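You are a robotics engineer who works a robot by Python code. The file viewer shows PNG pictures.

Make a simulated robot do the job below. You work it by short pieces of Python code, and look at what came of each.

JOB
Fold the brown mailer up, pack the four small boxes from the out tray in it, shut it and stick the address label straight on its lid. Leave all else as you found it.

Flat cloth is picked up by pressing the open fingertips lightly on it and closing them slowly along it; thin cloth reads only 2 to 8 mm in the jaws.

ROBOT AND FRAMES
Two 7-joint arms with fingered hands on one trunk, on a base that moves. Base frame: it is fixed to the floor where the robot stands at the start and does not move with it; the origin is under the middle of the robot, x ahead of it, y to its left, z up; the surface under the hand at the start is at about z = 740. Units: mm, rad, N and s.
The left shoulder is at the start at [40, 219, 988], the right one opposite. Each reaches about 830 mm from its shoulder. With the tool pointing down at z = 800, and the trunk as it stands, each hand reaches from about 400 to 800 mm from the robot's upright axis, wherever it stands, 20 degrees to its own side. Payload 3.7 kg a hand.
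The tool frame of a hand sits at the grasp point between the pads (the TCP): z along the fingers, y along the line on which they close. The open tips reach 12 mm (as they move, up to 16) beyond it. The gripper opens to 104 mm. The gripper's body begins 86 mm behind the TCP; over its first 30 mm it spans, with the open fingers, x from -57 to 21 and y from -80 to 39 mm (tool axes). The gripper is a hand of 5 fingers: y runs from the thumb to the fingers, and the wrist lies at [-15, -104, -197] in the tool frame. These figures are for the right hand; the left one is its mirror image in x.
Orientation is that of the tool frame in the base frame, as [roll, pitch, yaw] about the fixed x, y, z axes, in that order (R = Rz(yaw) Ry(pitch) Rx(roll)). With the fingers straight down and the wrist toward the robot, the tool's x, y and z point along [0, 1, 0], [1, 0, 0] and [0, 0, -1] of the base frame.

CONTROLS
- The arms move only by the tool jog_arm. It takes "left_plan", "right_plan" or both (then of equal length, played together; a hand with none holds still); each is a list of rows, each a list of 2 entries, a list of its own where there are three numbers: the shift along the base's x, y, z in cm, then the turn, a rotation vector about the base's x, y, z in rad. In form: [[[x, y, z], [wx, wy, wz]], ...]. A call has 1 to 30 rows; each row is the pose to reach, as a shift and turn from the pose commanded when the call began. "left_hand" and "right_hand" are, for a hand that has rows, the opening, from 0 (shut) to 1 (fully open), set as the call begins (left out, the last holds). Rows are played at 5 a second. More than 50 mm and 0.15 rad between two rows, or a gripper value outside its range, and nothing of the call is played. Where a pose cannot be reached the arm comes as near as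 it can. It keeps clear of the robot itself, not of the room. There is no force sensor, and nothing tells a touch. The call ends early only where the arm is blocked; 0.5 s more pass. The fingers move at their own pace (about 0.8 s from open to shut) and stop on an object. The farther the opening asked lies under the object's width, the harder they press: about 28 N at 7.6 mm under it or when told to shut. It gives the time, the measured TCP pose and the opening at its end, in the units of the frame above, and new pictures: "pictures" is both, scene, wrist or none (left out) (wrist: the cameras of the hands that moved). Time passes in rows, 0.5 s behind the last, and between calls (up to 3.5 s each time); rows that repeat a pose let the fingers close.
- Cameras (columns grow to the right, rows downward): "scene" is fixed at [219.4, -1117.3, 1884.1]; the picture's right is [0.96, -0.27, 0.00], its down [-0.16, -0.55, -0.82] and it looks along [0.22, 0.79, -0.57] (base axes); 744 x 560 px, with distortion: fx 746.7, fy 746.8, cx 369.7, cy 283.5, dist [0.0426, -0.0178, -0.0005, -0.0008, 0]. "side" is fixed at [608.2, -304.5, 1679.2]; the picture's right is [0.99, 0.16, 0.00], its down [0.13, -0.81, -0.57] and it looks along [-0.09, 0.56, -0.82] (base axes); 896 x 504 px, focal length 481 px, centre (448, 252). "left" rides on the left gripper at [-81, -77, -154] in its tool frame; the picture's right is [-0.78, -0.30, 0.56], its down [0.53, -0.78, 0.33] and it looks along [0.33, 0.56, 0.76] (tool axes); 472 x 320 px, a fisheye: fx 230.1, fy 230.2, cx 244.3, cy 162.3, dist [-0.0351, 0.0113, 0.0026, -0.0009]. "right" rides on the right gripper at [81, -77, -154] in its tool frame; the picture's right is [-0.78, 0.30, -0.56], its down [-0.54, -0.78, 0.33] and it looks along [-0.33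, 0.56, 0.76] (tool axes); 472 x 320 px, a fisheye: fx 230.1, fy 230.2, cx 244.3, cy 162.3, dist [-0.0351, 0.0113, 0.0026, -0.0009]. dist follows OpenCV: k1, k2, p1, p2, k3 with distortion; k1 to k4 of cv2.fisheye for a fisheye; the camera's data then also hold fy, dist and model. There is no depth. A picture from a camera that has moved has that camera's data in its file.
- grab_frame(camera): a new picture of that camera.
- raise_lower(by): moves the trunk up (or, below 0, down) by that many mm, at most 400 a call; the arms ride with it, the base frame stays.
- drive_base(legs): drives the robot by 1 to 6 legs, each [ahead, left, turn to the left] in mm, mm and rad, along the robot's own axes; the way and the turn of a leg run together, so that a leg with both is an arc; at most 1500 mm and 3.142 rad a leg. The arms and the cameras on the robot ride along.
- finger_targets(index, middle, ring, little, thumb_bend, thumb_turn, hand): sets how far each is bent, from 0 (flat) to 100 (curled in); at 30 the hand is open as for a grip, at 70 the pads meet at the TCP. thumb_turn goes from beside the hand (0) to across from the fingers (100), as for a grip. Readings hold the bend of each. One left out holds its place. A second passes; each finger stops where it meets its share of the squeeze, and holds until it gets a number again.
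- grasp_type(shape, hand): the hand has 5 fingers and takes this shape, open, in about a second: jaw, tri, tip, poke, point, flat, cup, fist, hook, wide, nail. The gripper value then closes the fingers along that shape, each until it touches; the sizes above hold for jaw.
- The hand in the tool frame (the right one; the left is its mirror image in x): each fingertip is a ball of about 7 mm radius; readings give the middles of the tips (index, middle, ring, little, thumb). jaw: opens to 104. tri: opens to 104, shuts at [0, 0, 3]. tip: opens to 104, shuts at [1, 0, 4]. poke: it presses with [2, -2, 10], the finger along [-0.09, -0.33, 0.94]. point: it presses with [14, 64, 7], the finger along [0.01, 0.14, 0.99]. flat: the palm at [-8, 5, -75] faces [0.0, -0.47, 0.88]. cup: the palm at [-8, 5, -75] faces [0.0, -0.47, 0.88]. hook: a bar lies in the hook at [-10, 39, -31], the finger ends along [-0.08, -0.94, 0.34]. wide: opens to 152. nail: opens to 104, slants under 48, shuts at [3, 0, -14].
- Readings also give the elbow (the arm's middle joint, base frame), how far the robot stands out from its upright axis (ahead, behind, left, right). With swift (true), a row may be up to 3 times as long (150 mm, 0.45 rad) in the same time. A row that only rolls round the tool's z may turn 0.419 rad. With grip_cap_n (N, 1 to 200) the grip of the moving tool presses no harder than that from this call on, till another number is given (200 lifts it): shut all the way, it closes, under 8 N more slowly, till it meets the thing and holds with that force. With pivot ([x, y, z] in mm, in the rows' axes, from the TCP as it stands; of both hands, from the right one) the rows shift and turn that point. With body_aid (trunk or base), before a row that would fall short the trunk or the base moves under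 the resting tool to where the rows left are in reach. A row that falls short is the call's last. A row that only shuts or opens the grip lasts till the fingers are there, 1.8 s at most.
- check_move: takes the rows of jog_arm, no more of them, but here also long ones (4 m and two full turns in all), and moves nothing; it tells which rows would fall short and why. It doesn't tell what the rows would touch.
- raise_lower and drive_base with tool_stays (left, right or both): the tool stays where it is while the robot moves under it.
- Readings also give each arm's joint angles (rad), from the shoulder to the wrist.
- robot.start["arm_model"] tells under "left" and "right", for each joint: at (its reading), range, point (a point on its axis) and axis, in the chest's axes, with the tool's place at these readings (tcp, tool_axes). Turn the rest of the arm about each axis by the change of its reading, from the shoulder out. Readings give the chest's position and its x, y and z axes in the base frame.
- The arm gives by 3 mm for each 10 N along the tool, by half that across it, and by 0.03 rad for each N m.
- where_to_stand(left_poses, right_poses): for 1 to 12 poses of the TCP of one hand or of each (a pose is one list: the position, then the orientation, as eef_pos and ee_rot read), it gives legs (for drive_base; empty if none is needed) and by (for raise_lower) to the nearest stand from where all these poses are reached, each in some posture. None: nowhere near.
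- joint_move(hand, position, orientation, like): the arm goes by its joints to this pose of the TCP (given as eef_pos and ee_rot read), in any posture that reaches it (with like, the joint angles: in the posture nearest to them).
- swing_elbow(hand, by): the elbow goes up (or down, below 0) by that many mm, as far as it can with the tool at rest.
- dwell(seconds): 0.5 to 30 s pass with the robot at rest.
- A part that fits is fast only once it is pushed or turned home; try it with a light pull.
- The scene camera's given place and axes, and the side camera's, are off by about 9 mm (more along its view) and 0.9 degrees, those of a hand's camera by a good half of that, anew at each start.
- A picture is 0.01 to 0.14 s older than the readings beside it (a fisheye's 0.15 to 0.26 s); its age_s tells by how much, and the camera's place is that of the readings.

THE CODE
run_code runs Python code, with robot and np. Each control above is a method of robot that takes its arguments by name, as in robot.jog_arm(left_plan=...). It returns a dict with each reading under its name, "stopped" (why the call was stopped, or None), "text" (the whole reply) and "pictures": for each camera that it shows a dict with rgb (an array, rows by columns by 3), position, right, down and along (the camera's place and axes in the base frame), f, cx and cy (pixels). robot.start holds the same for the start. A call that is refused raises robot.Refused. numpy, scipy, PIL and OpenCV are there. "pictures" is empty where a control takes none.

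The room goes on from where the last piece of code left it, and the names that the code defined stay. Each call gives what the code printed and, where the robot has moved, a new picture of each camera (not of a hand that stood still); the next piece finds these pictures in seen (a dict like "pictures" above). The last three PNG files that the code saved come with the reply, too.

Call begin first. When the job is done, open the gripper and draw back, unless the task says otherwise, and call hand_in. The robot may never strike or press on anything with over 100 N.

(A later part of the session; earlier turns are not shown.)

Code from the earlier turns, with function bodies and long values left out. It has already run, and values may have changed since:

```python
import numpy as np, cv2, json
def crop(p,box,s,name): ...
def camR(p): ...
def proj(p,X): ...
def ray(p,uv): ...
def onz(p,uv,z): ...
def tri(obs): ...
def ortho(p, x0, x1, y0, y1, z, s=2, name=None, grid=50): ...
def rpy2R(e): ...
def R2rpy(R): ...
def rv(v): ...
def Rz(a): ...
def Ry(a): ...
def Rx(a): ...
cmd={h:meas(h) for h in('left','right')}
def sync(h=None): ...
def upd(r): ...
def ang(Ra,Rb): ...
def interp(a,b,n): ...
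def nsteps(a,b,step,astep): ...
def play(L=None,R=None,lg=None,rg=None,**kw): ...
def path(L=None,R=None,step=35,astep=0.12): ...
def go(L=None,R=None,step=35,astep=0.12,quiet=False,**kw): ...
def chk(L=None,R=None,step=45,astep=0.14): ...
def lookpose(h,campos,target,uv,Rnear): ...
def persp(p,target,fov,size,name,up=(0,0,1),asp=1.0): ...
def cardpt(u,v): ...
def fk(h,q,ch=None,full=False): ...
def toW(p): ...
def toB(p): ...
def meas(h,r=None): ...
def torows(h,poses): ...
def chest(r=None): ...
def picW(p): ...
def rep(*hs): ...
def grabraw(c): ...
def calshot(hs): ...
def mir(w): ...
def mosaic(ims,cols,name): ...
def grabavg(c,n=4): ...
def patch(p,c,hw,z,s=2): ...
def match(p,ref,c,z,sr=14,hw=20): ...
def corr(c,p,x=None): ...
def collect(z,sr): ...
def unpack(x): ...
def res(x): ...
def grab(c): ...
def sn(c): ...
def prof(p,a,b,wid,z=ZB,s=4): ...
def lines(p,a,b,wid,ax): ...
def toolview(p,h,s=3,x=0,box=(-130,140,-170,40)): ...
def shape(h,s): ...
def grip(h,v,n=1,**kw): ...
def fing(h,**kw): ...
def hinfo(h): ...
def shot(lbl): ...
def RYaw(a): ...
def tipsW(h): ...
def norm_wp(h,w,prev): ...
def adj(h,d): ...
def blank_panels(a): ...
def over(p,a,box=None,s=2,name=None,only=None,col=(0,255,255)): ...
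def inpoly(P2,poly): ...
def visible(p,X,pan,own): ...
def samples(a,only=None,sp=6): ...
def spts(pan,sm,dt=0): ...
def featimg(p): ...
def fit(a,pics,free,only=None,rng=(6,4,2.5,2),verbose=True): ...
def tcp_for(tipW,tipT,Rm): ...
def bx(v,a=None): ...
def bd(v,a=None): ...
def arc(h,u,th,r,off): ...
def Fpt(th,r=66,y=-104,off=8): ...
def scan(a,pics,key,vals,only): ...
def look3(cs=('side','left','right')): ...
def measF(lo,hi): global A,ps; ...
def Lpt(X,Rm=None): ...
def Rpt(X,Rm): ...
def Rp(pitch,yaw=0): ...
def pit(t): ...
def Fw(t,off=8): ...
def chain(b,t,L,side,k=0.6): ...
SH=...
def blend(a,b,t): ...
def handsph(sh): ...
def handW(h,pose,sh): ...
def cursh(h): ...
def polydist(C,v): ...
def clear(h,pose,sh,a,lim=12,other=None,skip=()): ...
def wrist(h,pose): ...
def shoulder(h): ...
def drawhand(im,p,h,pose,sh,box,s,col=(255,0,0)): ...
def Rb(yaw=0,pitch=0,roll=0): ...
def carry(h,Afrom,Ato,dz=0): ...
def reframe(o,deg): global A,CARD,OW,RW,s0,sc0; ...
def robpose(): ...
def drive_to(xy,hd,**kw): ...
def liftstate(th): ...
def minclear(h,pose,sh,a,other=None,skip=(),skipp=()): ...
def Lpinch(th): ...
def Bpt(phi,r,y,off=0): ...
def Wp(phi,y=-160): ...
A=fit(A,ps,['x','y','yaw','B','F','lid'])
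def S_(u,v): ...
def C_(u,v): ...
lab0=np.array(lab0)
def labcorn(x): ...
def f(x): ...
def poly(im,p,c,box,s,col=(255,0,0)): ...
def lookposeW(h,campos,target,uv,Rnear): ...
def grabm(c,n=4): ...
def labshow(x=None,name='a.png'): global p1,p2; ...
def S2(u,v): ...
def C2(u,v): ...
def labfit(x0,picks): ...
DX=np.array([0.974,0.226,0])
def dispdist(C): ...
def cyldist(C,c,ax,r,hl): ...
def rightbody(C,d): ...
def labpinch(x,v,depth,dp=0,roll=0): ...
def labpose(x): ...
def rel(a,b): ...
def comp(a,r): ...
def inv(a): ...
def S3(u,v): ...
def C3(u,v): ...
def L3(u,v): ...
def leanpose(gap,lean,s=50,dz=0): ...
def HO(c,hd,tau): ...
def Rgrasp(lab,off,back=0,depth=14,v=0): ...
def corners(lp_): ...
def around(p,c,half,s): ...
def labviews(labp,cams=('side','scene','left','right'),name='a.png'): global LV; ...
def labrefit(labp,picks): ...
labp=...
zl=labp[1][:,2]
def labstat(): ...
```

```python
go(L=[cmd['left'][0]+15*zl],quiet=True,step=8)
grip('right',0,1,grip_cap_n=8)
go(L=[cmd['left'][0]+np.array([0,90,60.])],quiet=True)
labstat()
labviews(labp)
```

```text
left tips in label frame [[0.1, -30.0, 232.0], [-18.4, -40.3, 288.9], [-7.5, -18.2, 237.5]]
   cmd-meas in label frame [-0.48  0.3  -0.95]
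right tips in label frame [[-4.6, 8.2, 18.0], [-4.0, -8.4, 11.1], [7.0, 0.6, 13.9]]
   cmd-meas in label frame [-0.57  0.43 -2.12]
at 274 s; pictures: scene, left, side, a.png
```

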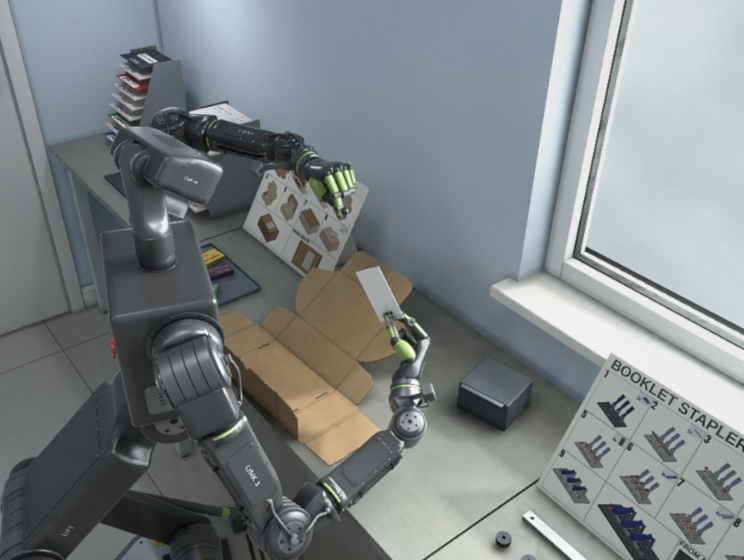

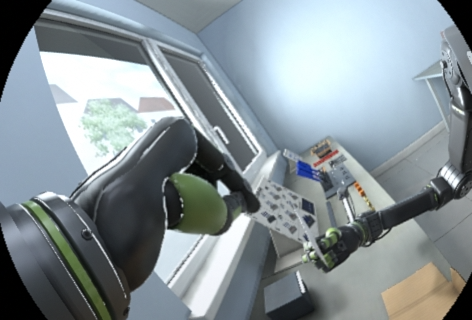

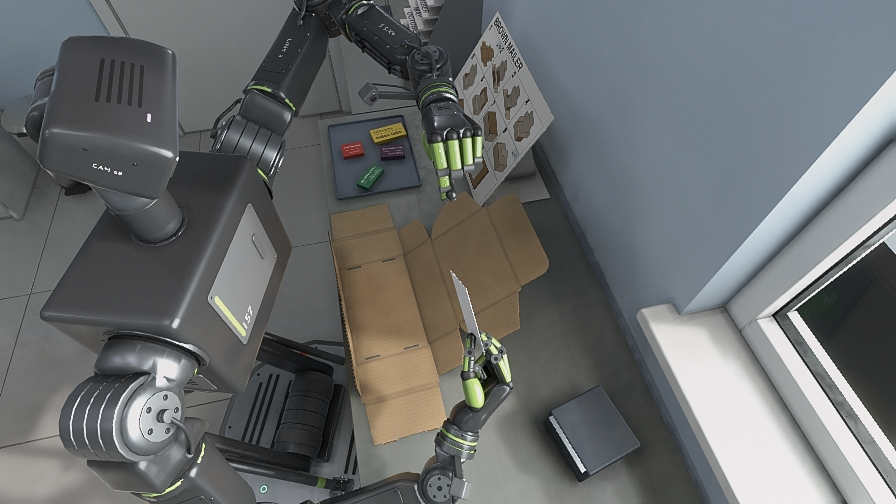

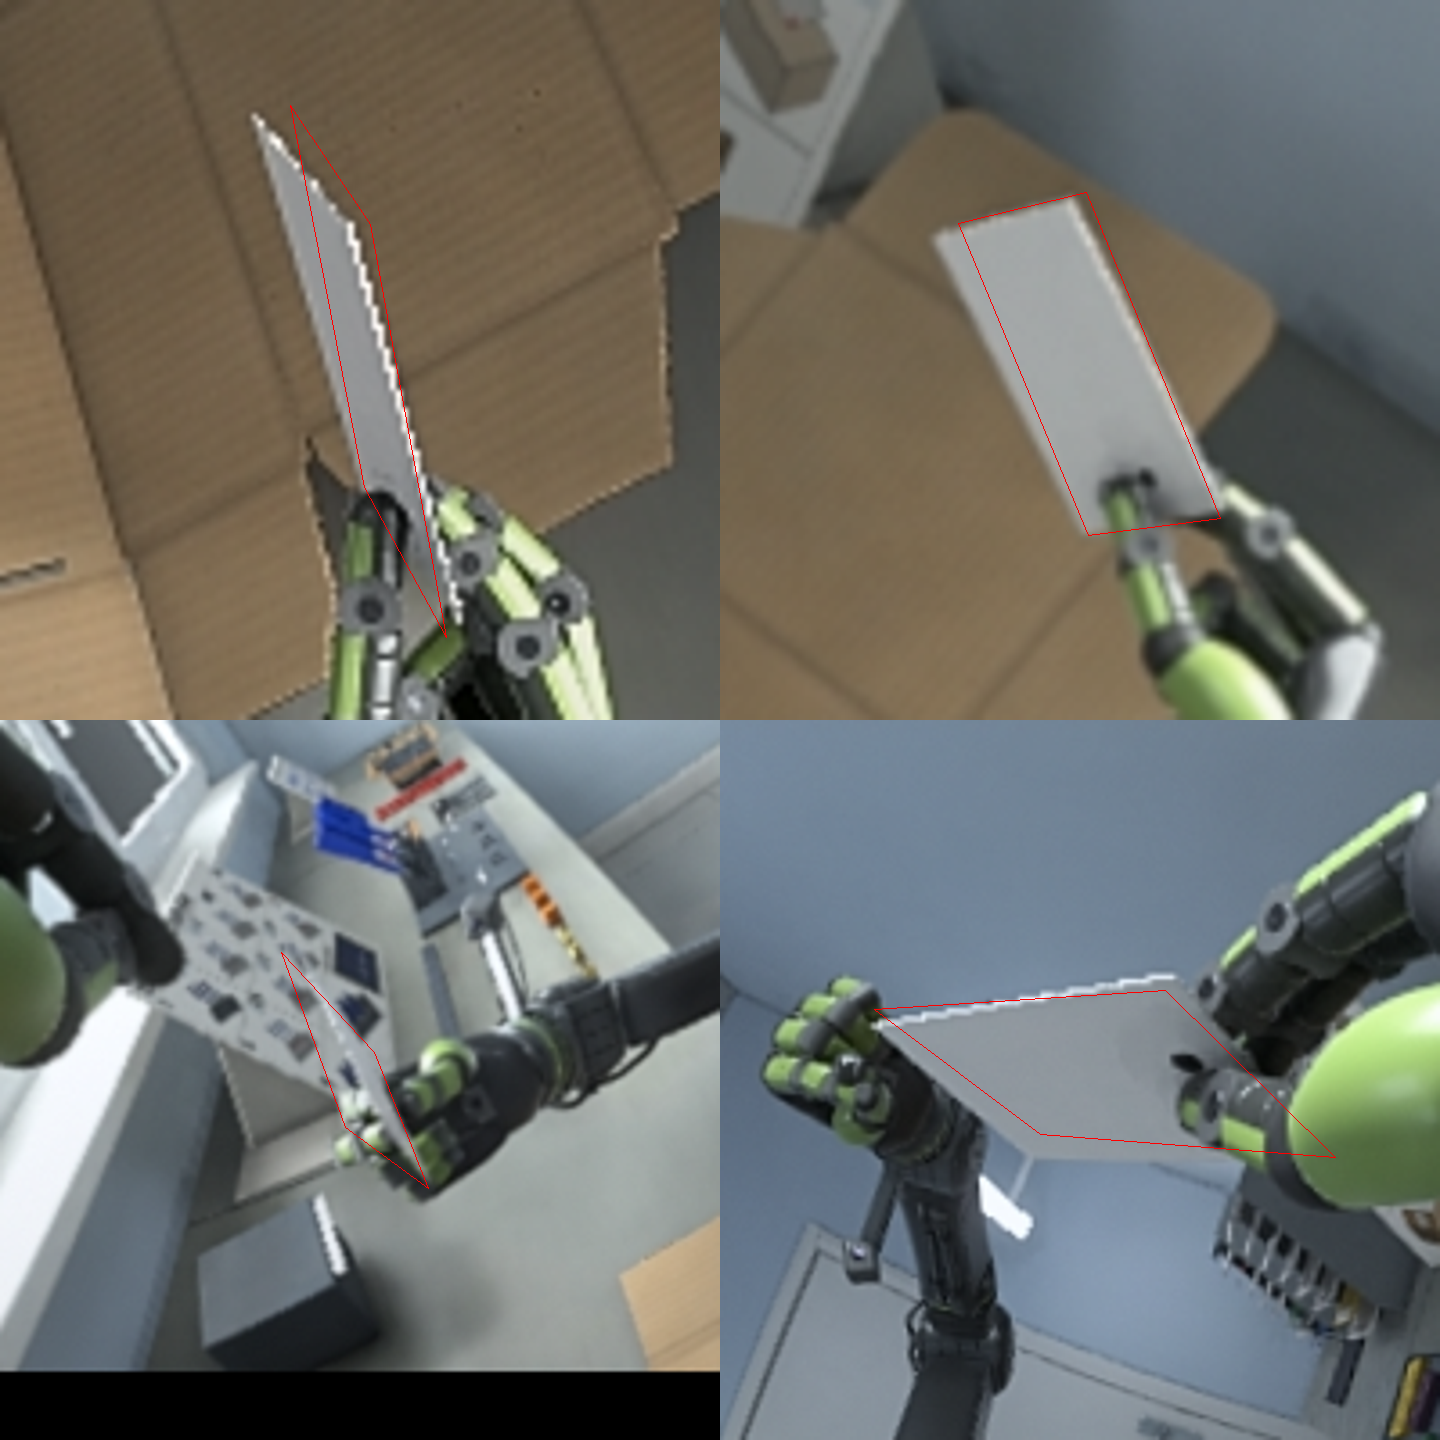

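```python
import dis,io,contextlib
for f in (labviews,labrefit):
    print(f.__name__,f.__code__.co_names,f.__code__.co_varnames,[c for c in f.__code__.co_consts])
s=io.StringIO()
with contextlib.redirect_stdout(s): dis.dis(labrefit)
print('\n'.join(l[10:] for l in s.getvalue().split('\n') if any(k in l for k in('LOAD_','STORE_','BINARY_OP'))).replace('                    ',' ')[:5000])
```

```text
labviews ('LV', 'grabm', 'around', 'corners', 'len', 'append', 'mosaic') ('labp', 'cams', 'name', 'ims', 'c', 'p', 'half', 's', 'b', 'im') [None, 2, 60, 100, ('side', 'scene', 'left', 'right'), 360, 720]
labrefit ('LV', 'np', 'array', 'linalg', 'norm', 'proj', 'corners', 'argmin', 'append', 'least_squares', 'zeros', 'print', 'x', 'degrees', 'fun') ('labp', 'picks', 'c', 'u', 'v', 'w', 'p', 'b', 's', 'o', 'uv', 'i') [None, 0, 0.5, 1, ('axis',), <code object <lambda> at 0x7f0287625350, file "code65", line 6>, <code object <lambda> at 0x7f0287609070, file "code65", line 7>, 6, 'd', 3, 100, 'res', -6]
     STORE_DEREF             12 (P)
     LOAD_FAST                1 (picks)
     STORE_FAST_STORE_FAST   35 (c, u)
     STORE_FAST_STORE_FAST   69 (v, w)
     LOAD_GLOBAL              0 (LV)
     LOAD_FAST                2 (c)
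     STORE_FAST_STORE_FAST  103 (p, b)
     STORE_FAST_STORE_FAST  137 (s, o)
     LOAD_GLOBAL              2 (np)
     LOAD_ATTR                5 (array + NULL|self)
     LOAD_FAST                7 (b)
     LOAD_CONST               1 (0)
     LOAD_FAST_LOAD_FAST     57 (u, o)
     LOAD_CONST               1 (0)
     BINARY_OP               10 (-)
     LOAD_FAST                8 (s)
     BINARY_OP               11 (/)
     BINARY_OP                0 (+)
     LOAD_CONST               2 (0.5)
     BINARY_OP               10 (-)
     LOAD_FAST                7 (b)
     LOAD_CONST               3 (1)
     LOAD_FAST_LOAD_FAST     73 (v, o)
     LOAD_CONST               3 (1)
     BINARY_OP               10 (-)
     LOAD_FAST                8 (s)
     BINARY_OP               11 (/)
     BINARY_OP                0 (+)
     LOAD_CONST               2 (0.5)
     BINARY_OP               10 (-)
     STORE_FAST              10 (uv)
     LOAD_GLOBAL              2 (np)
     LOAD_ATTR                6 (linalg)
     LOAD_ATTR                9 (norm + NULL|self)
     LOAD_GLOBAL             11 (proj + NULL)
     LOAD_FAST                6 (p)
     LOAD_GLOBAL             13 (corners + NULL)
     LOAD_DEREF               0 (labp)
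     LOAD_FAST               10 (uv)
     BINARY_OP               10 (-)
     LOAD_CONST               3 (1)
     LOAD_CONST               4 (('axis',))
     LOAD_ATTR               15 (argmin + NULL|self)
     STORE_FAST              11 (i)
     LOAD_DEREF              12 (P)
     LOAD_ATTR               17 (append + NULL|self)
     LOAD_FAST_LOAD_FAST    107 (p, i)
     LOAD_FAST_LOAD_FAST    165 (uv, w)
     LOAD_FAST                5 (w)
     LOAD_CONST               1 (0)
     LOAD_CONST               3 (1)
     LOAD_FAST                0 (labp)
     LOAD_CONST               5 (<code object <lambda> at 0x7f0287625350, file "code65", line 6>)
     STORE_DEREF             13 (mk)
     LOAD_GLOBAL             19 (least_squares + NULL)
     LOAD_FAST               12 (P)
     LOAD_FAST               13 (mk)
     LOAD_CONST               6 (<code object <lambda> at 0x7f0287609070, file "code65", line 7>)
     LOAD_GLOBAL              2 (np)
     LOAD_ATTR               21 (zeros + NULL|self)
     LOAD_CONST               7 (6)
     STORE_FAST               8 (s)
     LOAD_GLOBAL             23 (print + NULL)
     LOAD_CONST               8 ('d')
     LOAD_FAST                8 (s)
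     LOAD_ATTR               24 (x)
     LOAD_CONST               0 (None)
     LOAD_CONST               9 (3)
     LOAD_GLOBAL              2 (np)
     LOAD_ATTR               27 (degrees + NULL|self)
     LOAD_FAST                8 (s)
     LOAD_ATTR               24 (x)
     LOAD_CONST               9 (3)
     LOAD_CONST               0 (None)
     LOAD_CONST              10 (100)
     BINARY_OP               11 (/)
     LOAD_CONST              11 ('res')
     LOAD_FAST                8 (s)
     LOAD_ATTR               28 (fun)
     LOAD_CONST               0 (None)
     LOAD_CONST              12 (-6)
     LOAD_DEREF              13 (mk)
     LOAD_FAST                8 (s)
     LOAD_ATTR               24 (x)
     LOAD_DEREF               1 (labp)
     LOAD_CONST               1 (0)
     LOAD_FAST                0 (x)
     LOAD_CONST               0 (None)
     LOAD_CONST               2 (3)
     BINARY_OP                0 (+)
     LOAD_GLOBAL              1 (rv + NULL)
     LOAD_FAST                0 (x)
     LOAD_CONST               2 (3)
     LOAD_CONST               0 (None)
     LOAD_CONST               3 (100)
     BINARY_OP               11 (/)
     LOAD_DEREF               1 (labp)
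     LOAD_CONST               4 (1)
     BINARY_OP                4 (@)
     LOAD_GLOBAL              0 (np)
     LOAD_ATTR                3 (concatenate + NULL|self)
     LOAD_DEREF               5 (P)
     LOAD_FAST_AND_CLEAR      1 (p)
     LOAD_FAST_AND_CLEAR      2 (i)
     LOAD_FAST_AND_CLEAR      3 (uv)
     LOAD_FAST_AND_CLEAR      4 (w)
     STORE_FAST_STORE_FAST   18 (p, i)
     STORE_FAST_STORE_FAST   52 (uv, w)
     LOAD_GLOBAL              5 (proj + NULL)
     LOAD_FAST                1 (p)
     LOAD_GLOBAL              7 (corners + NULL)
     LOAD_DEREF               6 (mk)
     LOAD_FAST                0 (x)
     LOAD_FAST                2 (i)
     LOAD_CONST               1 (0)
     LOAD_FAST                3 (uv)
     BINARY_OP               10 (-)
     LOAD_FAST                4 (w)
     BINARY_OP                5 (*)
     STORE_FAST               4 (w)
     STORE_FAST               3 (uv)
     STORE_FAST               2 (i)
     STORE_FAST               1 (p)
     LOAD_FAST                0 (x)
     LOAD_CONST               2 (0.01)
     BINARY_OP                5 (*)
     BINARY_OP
at 274 s; pictures: none, as the robot has not moved
```

```python
labp=labrefit(labp,[('side',252,114),('side',351,224),('side',460,622),('scene',932,238),('scene',1073,196),('scene',1219,516),('scene',1084,532),('right',872,1028),('right',1172,975),('right',1026,1158),('left',299,990,.5),('left',428,1185,.5)])
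labR=rel(meas('right'),labp)
print('label in right tool',labR)
grip('left',1,1,grip_cap_n=200)
hinfo('left')
labviews(labp)
```

```text
d [ 1.73  2.15 -0.22] [-0.27 -1.26  5.87] res [ 0.11 -0.5  -0.07 -0.21  0.24  0.41  0.22 -0.58 -0.22 -0.03  1.16 -1.02 -0.15  0.59 -0.06 -0.75  0.43  0.63  1.86  1.07 -1.07 -5.47  0.41  0.72]
label in right tool (array([-6.23,  2.38, -8.18]), array([[ 0.04,  0.93,  0.37],
       [-1.  ,  0.07, -0.07],
       [-0.09, -0.37,  0.92]]))
left tip w 97.2 bend [31.0, 93.0, 95.0, 96.0, 33.0, 98.0] tips [[-0.4, 57.1, 2.6], [9.1, -4.0, -46.7], [25.4, -7.0, -55.5], [35.6, -7.4, -62.0], [-0.3, -58.5, 1.5]]
at 280 s; pictures: scene, left, side, a.png
```

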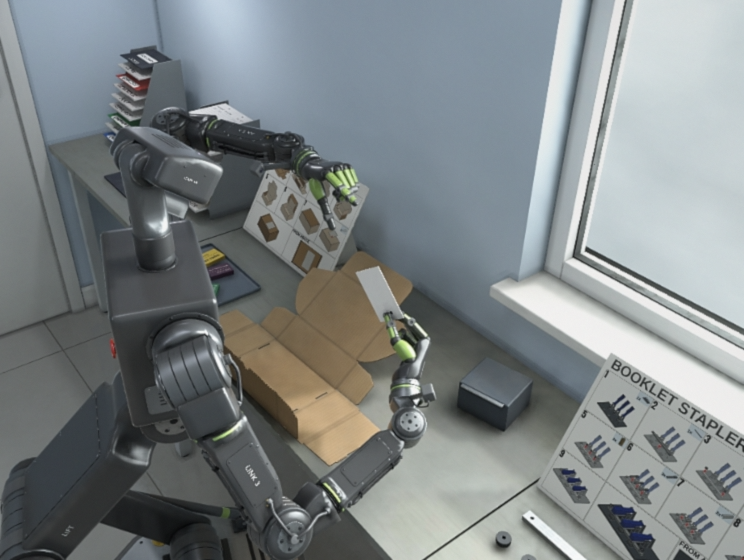

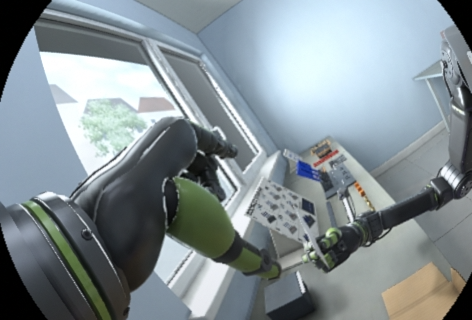

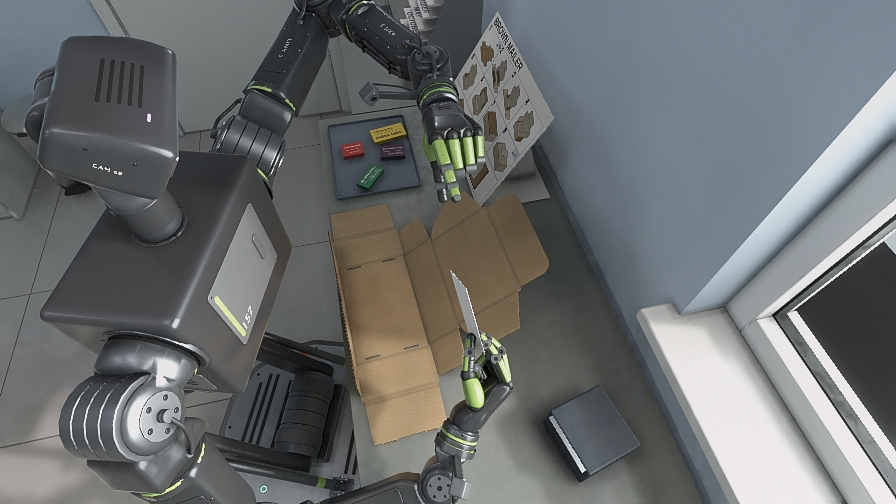

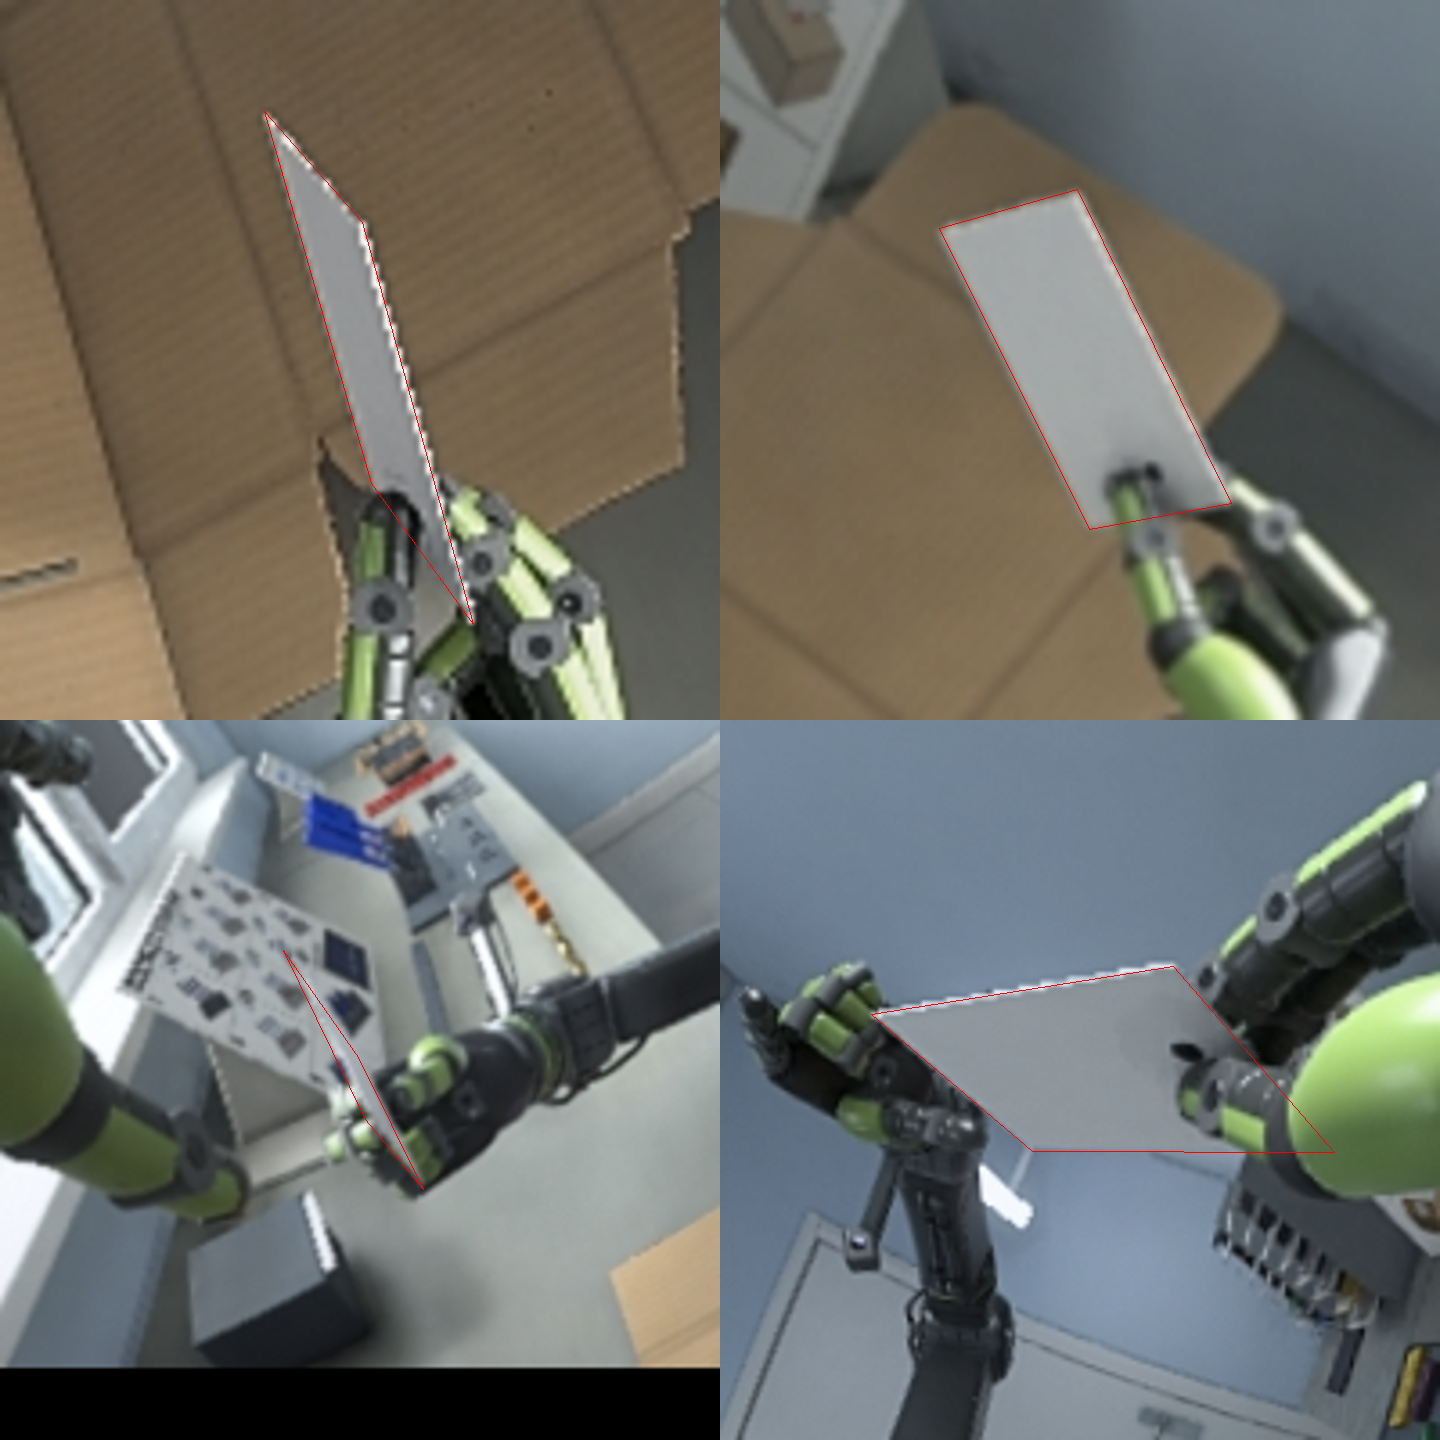

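```python
print(lab0)
lab0=np.array(lab0)
o=(lab0[0]+lab0[1])/2
zt=np.array([*DX[:2],0.]);zt/=np.linalg.norm(zt); xt=np.array([0,0,-1.]); yt=np.cross(zt,xt)
labT=(np.array([o[0],o[1],816.]),np.column_stack([xt,yt,zt]))
flat=comp(labT,inv(labR))
print(flat)
print('grasp in label',(flat[0]-labT[0])@labT[1])
print(shoulder('right'),robpose())
```

```text
[[ 230.75 -344.07  815.88]
 [ 249.66 -419.    814.15]
 [ 360.96 -391.63  814.27]
 [ 342.82 -318.04  816.14]]
(array([ 249.43, -376.74,  814.15]), array([[ 0.15, -0.09,  0.98],
       [ 0.99,  0.05, -0.15],
       [-0.04,  1.  ,  0.09]]))
grasp in label [ 1.85  2.59 10.07]
[-306.69 -277.23 1104.47] (array([-275.95,  -56.36]), np.float64(-18.26118277262348))
at 280 s; pictures: none, as the robot has not moved
```

```python
sh=cursh('right')
H=handW('right',flat,sh)
print(type(H),[np.shape(x) for x in H] if isinstance(H,tuple) else np.shape(H))
print(H if not isinstance(H,tuple) else H[-1])
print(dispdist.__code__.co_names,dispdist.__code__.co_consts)
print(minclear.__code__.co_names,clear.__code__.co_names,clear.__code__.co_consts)
```

```text
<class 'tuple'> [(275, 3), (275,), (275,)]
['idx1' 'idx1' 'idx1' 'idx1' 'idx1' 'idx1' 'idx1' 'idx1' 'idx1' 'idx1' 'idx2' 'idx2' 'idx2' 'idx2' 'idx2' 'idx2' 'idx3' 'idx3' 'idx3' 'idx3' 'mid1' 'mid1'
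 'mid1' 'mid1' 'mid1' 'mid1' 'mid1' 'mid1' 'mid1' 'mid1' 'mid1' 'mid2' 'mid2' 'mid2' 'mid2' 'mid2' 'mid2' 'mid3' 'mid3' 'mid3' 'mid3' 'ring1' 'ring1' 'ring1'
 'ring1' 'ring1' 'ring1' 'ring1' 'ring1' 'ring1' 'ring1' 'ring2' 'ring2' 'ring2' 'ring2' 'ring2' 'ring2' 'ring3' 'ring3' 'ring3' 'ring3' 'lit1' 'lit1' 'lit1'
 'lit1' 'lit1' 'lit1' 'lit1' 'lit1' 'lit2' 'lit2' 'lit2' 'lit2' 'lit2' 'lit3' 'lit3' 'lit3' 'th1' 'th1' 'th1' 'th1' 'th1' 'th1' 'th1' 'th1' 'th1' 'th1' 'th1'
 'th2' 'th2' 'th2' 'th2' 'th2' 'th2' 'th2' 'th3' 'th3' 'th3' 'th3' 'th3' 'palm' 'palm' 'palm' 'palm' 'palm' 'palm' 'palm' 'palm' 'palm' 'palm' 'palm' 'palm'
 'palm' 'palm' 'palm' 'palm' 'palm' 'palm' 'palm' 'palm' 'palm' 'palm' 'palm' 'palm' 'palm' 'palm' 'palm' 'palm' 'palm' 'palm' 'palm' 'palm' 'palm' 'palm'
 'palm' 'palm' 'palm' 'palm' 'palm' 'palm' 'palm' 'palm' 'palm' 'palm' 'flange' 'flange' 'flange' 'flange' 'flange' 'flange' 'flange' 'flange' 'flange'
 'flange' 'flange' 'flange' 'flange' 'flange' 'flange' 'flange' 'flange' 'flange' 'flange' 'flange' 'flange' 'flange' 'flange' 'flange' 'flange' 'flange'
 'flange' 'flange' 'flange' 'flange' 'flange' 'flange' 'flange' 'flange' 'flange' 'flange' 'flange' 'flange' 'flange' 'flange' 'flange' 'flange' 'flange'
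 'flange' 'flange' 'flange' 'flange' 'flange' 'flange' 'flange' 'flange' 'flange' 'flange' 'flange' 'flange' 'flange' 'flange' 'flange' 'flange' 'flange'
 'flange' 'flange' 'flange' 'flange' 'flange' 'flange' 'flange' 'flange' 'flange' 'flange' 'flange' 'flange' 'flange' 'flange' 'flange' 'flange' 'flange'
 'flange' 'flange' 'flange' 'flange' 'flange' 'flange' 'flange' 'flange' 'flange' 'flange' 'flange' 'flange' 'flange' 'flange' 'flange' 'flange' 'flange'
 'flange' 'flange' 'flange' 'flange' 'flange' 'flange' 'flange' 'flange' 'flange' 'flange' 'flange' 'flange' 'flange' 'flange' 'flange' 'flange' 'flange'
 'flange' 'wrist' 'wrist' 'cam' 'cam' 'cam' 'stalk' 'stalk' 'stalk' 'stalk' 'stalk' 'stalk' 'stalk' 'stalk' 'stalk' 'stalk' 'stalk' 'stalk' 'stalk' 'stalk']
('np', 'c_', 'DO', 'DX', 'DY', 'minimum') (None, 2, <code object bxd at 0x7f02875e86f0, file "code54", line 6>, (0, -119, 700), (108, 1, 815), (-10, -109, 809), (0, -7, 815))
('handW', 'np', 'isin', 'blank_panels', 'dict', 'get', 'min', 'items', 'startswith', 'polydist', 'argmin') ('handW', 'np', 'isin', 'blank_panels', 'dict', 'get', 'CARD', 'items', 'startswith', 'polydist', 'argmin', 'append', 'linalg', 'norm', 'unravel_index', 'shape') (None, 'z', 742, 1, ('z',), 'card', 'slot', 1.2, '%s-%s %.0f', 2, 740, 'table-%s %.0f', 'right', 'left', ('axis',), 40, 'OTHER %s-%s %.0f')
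at 280 s; pictures: none, as the robot has not moved
```

```python
def envclear(h,pose,sh):
    C,r,nm=handW(h,pose,sh)
    out={}
    zz=C[:,2]-r-740; i=zz.argmin(); out['table']=(nm[i],round(zz[i],1))
    d=np.asarray(dispdist(C))-r; i=d.argmin(); out['disp']=(nm[i],round(d[i],1))
    return out
def lay(pitch,dz=0,back=0):
    # tool pose: finger line level, tool z pitched down by 'pitch'
    zh=flat[1][:,2].copy(); zh[2]=0; zh/=np.linalg.norm(zh)
    xh=np.cross([0,0,1.],zh)
    z=zh*np.cos(np.radians(pitch))+np.array([0,0,-1.])*np.sin(np.radians(pitch))
    R=np.column_stack([xh,np.cross(z,xh),z])
    return (flat[0]+np.array([0,0,dz])-back*zt,R)
for p in (10,15,20,25,30):
    P=lay(p)
    print(p,envclear('right',P,sh),envclear('right',P,blend(SH['tri0'],SH['tip1'],0.0) if False else sh),'wrist',wrist('right',P))
    L=comp(P,labR); print('   label corners z',corners(L)[:,2])
P=lay(20,dz=80)
chk(R=[(np.array([170,-300,960.]),P[1]),P,lay(20)])
```

```text
10 {'table': (np.str_('wrist'), np.float64(-42.1)), 'disp': (np.str_('idx3'), np.float64(-0.3))} {'table': (np.str_('wrist'), np.float64(-42.1)), 'disp': (np.str_('idx3'), np.float64(-0.3))} wrist [  37.54 -359.41  745.94]
   label corners z [823.02 812.81 786.27 796.48]
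15 {'table': (np.str_('wrist'), np.float64(-23.3)), 'disp': (np.str_('idx3'), np.float64(-0.8))} {'table': (np.str_('wrist'), np.float64(-23.3)), 'disp': (np.str_('idx3'), np.float64(-0.8))} wrist [  32.46 -358.63  764.68]
   label corners z [824.83 812.3  776.86 789.4 ]
20 {'table': (np.str_('wrist'), np.float64(-4.2)), 'disp': (np.str_('idx3'), np.float64(-1.3))} {'table': (np.str_('wrist'), np.float64(-4.2)), 'disp': (np.str_('idx3'), np.float64(-1.3))} wrist [  29.02 -358.11  783.8 ]
   label corners z [826.56 811.8  767.74 782.5 ]
25 {'table': (np.str_('wrist'), np.float64(15.1)), 'disp': (np.str_('idx3'), np.float64(-1.8))} {'table': (np.str_('wrist'), np.float64(15.1)), 'disp': (np.str_('idx3'), np.float64(-1.8))} wrist [  27.23 -357.83  803.15]
   label corners z [828.2  811.33 758.96 775.84]
30 {'table': (np.str_('wrist'), np.float64(34.6)), 'disp': (np.str_('idx3'), np.float64(-2.2))} {'table': (np.str_('wrist'), np.float64(34.6)), 'disp': (np.str_('idx3'), np.float64(-2.2))} wrist [  27.12 -357.82  822.58]
   label corners z [829.73 810.87 750.61 769.47]
every row is in reach
right fingertips at the last pose, as now bent (base frame): [[763.0, -75.0, 817.0], [766.0, -93.0, 816.0], [703.0, -124.0, 833.0], [702.0, -137.0, 834.0], [760.0, -85.0, 807.0]]
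at 282 s; pictures: scene, side
```

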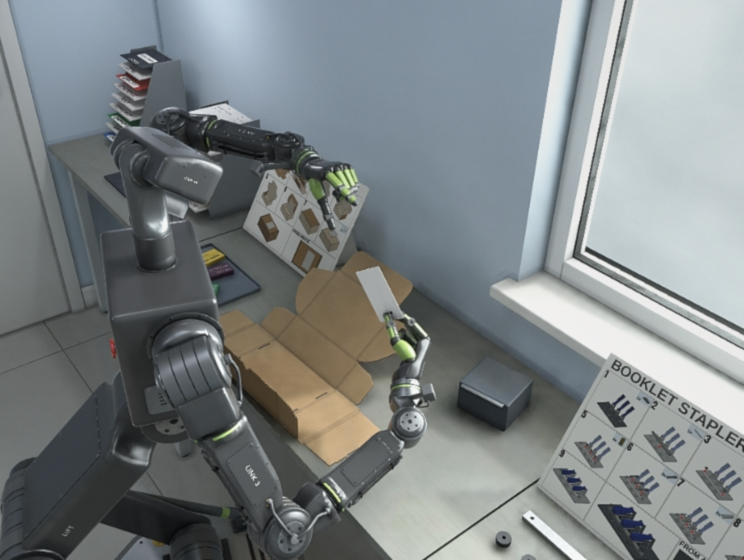

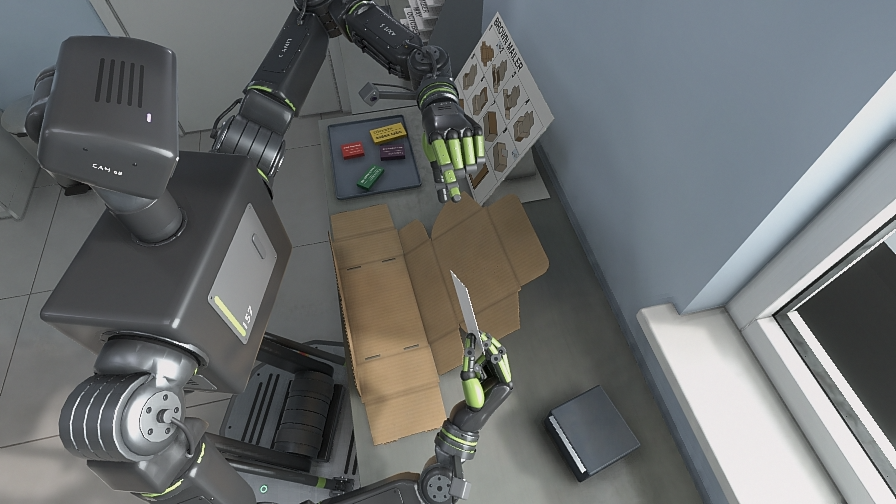

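```python
def layT(tau,delta,dz=0,labR_=None,back=3):
    lr=labR if labR_ is None else labR_
    Rl=rv(np.radians(tau)*yt)@labT[1]      # nose down about label's y
    far=labT[0]+(115-back)*zt+np.array([0,0,dz-0.5])
    L=(far-115*Rl[:,2],Rl)
    T=comp(L,inv(lr))
    piv=T[0]+T[1]@np.array([0,0,4.])
    Q=rv(np.radians(delta)*T[1][:,0])
    return (piv+Q@(T[0]-piv),Q@T[1]),L
for tau,de in ((24,0),(18,6),(12,14),(8,20)):
    P,L=layT(tau,de)
    print(tau,de,P[0],'pitch',np.degrees(np.arcsin(-P[1][2,2])),envclear('right',P,sh),corners(L)[:,2])
P,L=layT(24,0,dz=25)
W1=(np.array([170,-290,975.]),P[1])
W2=(P[0]+np.array([0,0,45.]),P[1])
chk(R=[W1,W2,P])
```

```text
24 0 [ 254.61 -375.54  856.49] pitch 16.979229178683177 {'table': (np.str_('wrist'), np.float64(31.3)), 'disp': (np.str_('th3'), np.float64(27.8))} [862.27 862.27 815.5  815.5 ]
18 6 [ 251.07 -376.34  846.56] pitch 17.358583654161304 {'table': (np.str_('wrist'), np.float64(21.6)), 'disp': (np.str_('th3'), np.float64(19.4))} [851.04 851.04 815.5  815.5 ]
12 14 [ 248.6  -376.91  836.45] pitch 19.76989339318639 {'table': (np.str_('wrist'), np.float64(19.7)), 'disp': (np.str_('th3'), np.float64(12.4))} [839.41 839.41 815.5  815.5 ]
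8 20 [ 247.56 -377.17  829.62] pitch 22.067441652880245 {'table': (np.str_('wrist'), np.float64(21.0)), 'disp': (np.str_('th3'), np.float64(9.3))} [831.5 831.5 815.5 815.5]
every row is in reach
right fingertips at the last pose, as now bent (base frame): [[766.0, -72.0, 883.0], [771.0, -89.0, 886.0], [708.0, -120.0, 902.0], [707.0, -133.0, 904.0], [765.0, -83.0, 875.0]]
at 284 s; pictures: scene, side
```

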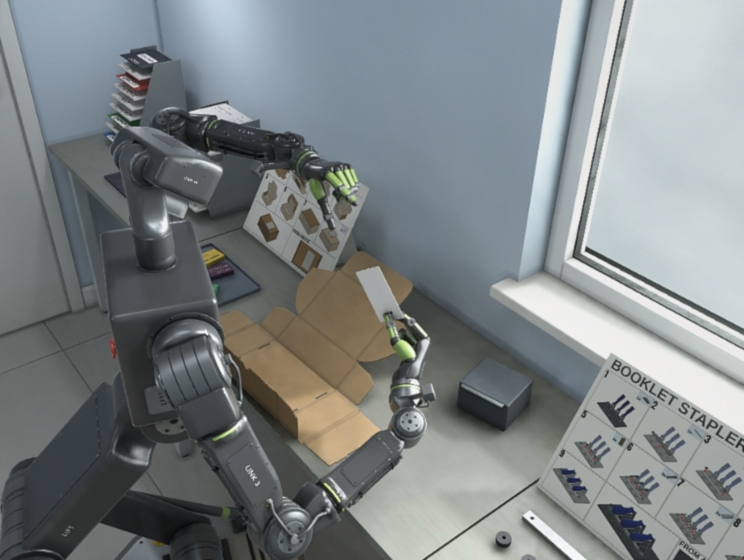

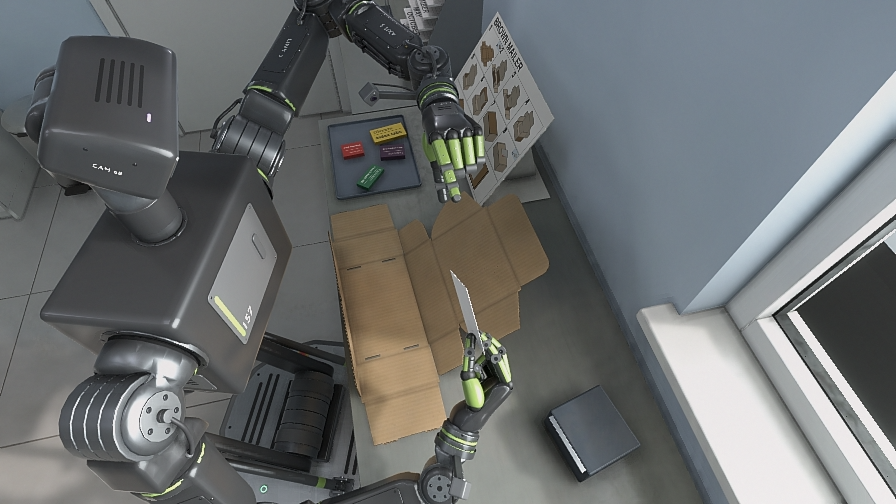

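```python
from scipy.spatial.transform import Rotation as Rot, Slerp
def interp(P0,P1,n):
    s=Slerp([0,1],Rot.from_matrix([P0[1],P1[1]]))
    return [(P0[0]*(1-t)+P1[0]*t,s(t).as_matrix()) for t in np.linspace(0,1,n+1)[1:]]
LABON=False
def labdist(C):
    # distance to the label lying on the dispenser (a thin box)
    q=(C-labT[0])@labT[1]
    lo=np.array([-1,-40,-6]);hi=np.array([1,40,116])
    return np.linalg.norm(np.maximum(0,np.maximum(lo-q,q-hi)),axis=1)
def pathclear(h,wps,sh,a=None,n=8,start=None,skip=(),other=None,show=True):
    P0=cmd[h] if start is None else start
    res=[]
    for k,w in enumerate(wps):
        if not isinstance(w,tuple): w=(np.array(w,float),P0[1])
        best={}
        for P in interp(P0,w,n):
            C,r,nm=handW(h,P,sh)
            ont=C[:,0]+r>-94
            items=[('table',np.where(ont,C[:,2]-r-740,999)),('disp',np.asarray(dispdist(C))-r)]
            if LABON: items.append(('label',labdist(C)-r))
            items.append(('wall',480-C[:,0]-r))
            for key,d in items:
                i=d.argmin()
                if key not in best or d[i]<best[key][0]: best[key]=(round(float(d[i]),1),str(nm[i]))
            if a is not None:
                m=minclear(h,P,sh,a,other,skip)
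                if 'box' not in best or m[0]<best['box'][0]: best['box']=m
        res.append(best)
        if show: print(k,{kk:v for kk,v in best.items() if v[0]<60})
        P0=w
    return res
print(minclear('right',cmd['right'],sh,A))
pathclear('right',[W1,W2,P],sh,A)
```

```text
(np.float64(79.47563726553574), 'table')
0 {}
1 {}
2 {'table': (56.3, 'wrist'), 'disp': (52.4, 'th3'), 'box': (np.float64(56.2675380019125), 'table')}
at 284 s; pictures: none, as the robot has not moved
```

```python
go(R=[W1,W2],step=25,astep=0.09)
labp=comp(meas('right'),labR)
labviews(labp)
```

```text
right pos [ 255.32 -372.57  927.5 ] err [0.71 2.97 1.01] rerr [-0.19 -0.07 -0.26] w 0.1 q [0.21, 0.19, -0.24, 1.79, -0.16, -0.03, 0.2] elb [-246. -357.  805.]
at 294 s; pictures: scene, right, side, a.png
```

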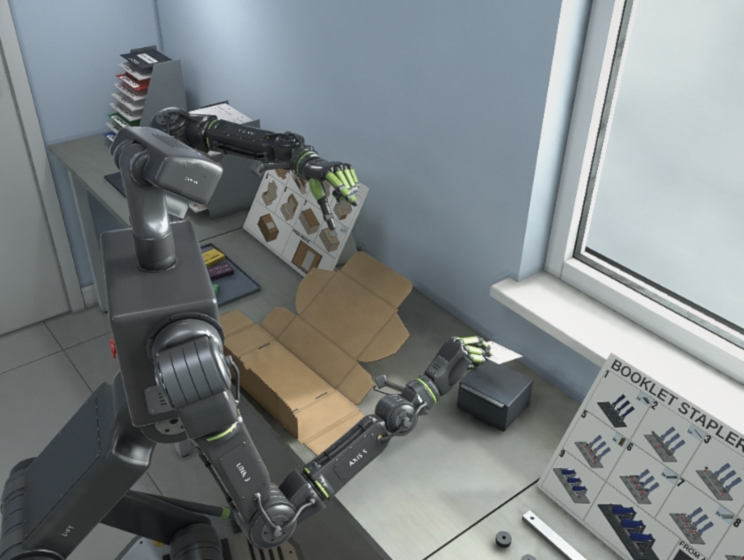

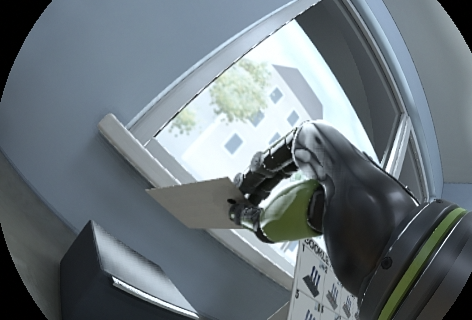

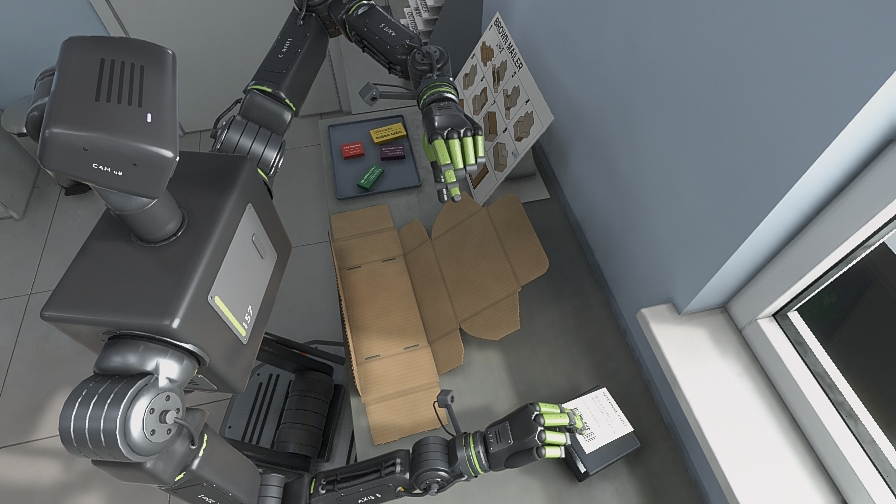

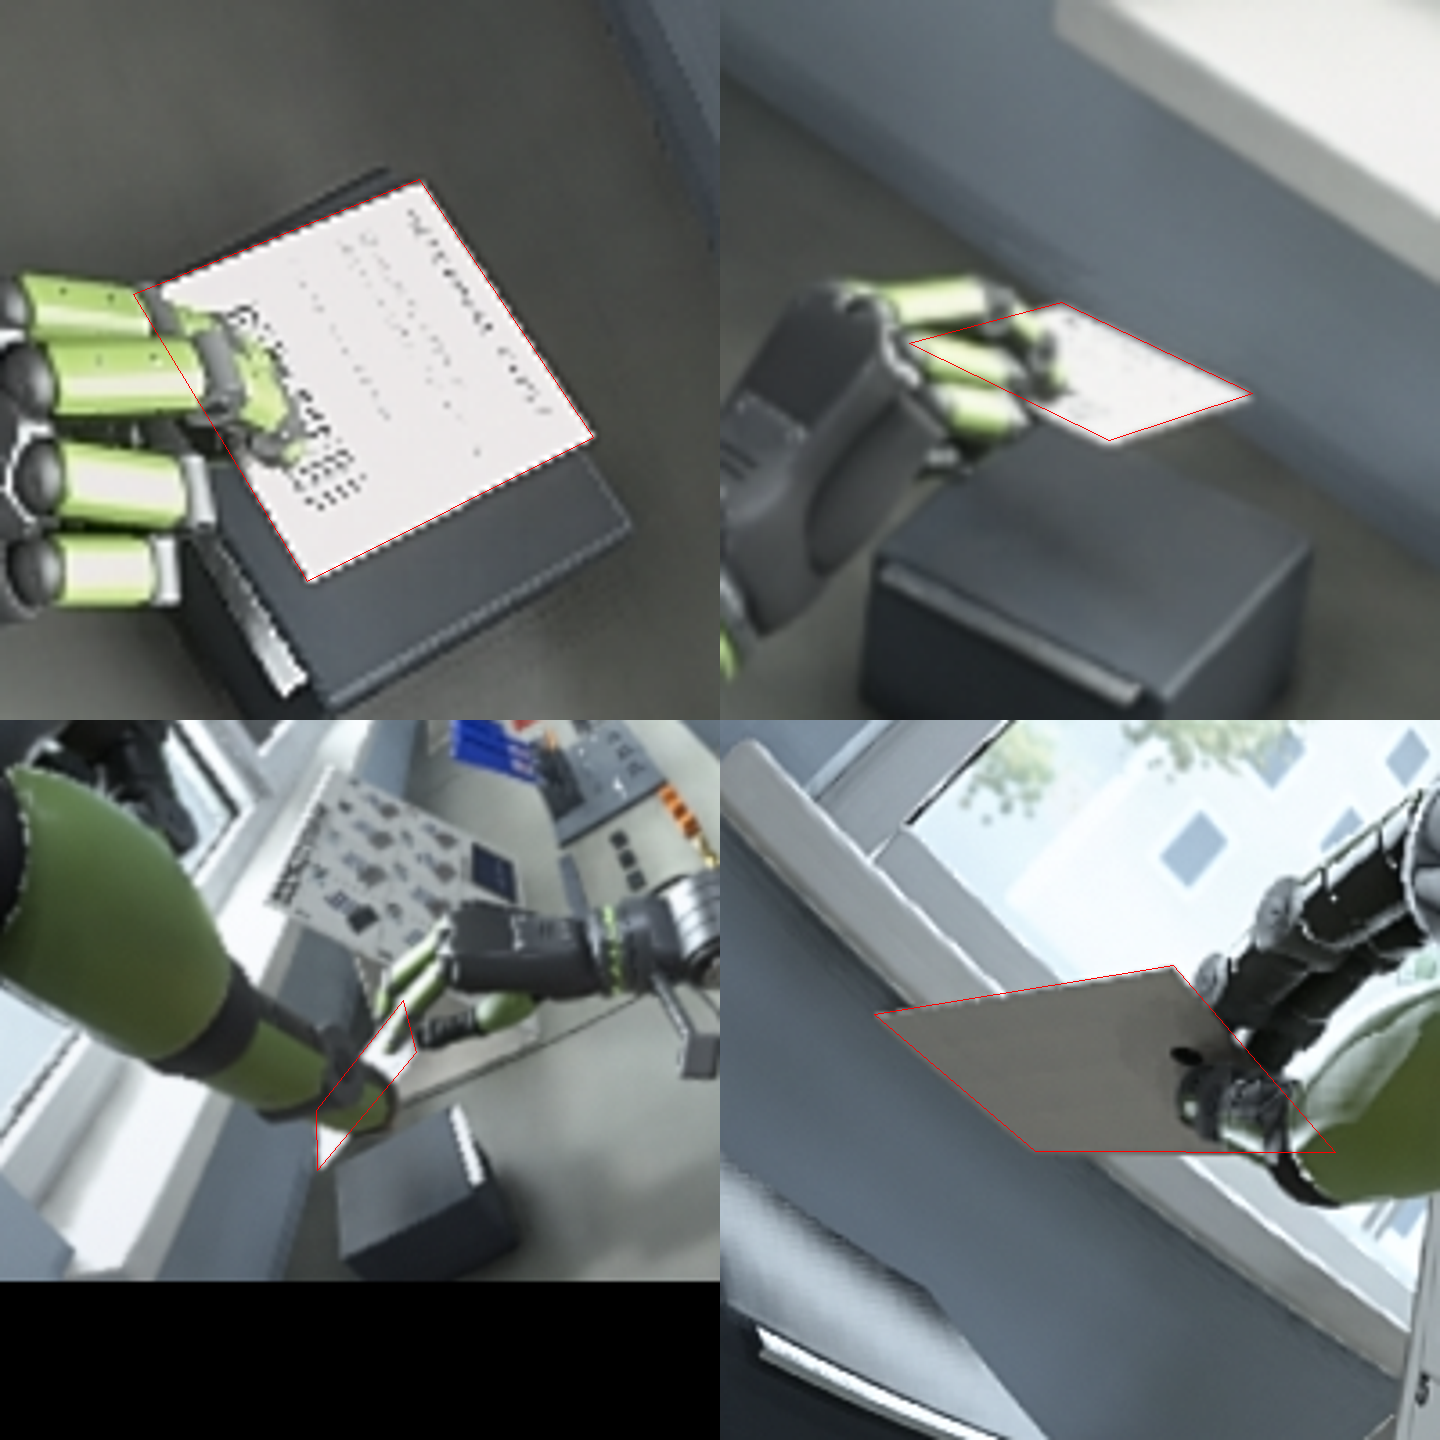

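```python
upd(robot.swing_elbow(hand='right',by=90))
sync('right')
go(R=[layT(24,0,dz=6)[0]],step=15)
grip('right',0,1,grip_cap_n=5)
go(R=[layT(24,0)[0],layT(18,6)[0]],step=4,astep=0.03)
labp=layT(18,6)[1]
labviews(labp)
```

```text
right pos [ 253.04 -376.07  861.8 ] err [-1.58 -0.53 -0.69] rerr [-0.17  0.04 -0.11] w 0.1 q [0.48, 0.63, -0.95, 1.62, -1.59, -0.66, 2.09] elb [-237. -483.  875.]
right pos [ 249.58 -377.15  846.7 ] err [-1.49 -0.81  0.14] rerr [-0.09  0.05  0.11] w 0.1 q [0.46, 0.61, -0.95, 1.59, -1.62, -0.7, 2.13] elb [-238. -481.  868.]
at 303 s; pictures: scene, right, side, a.png
```

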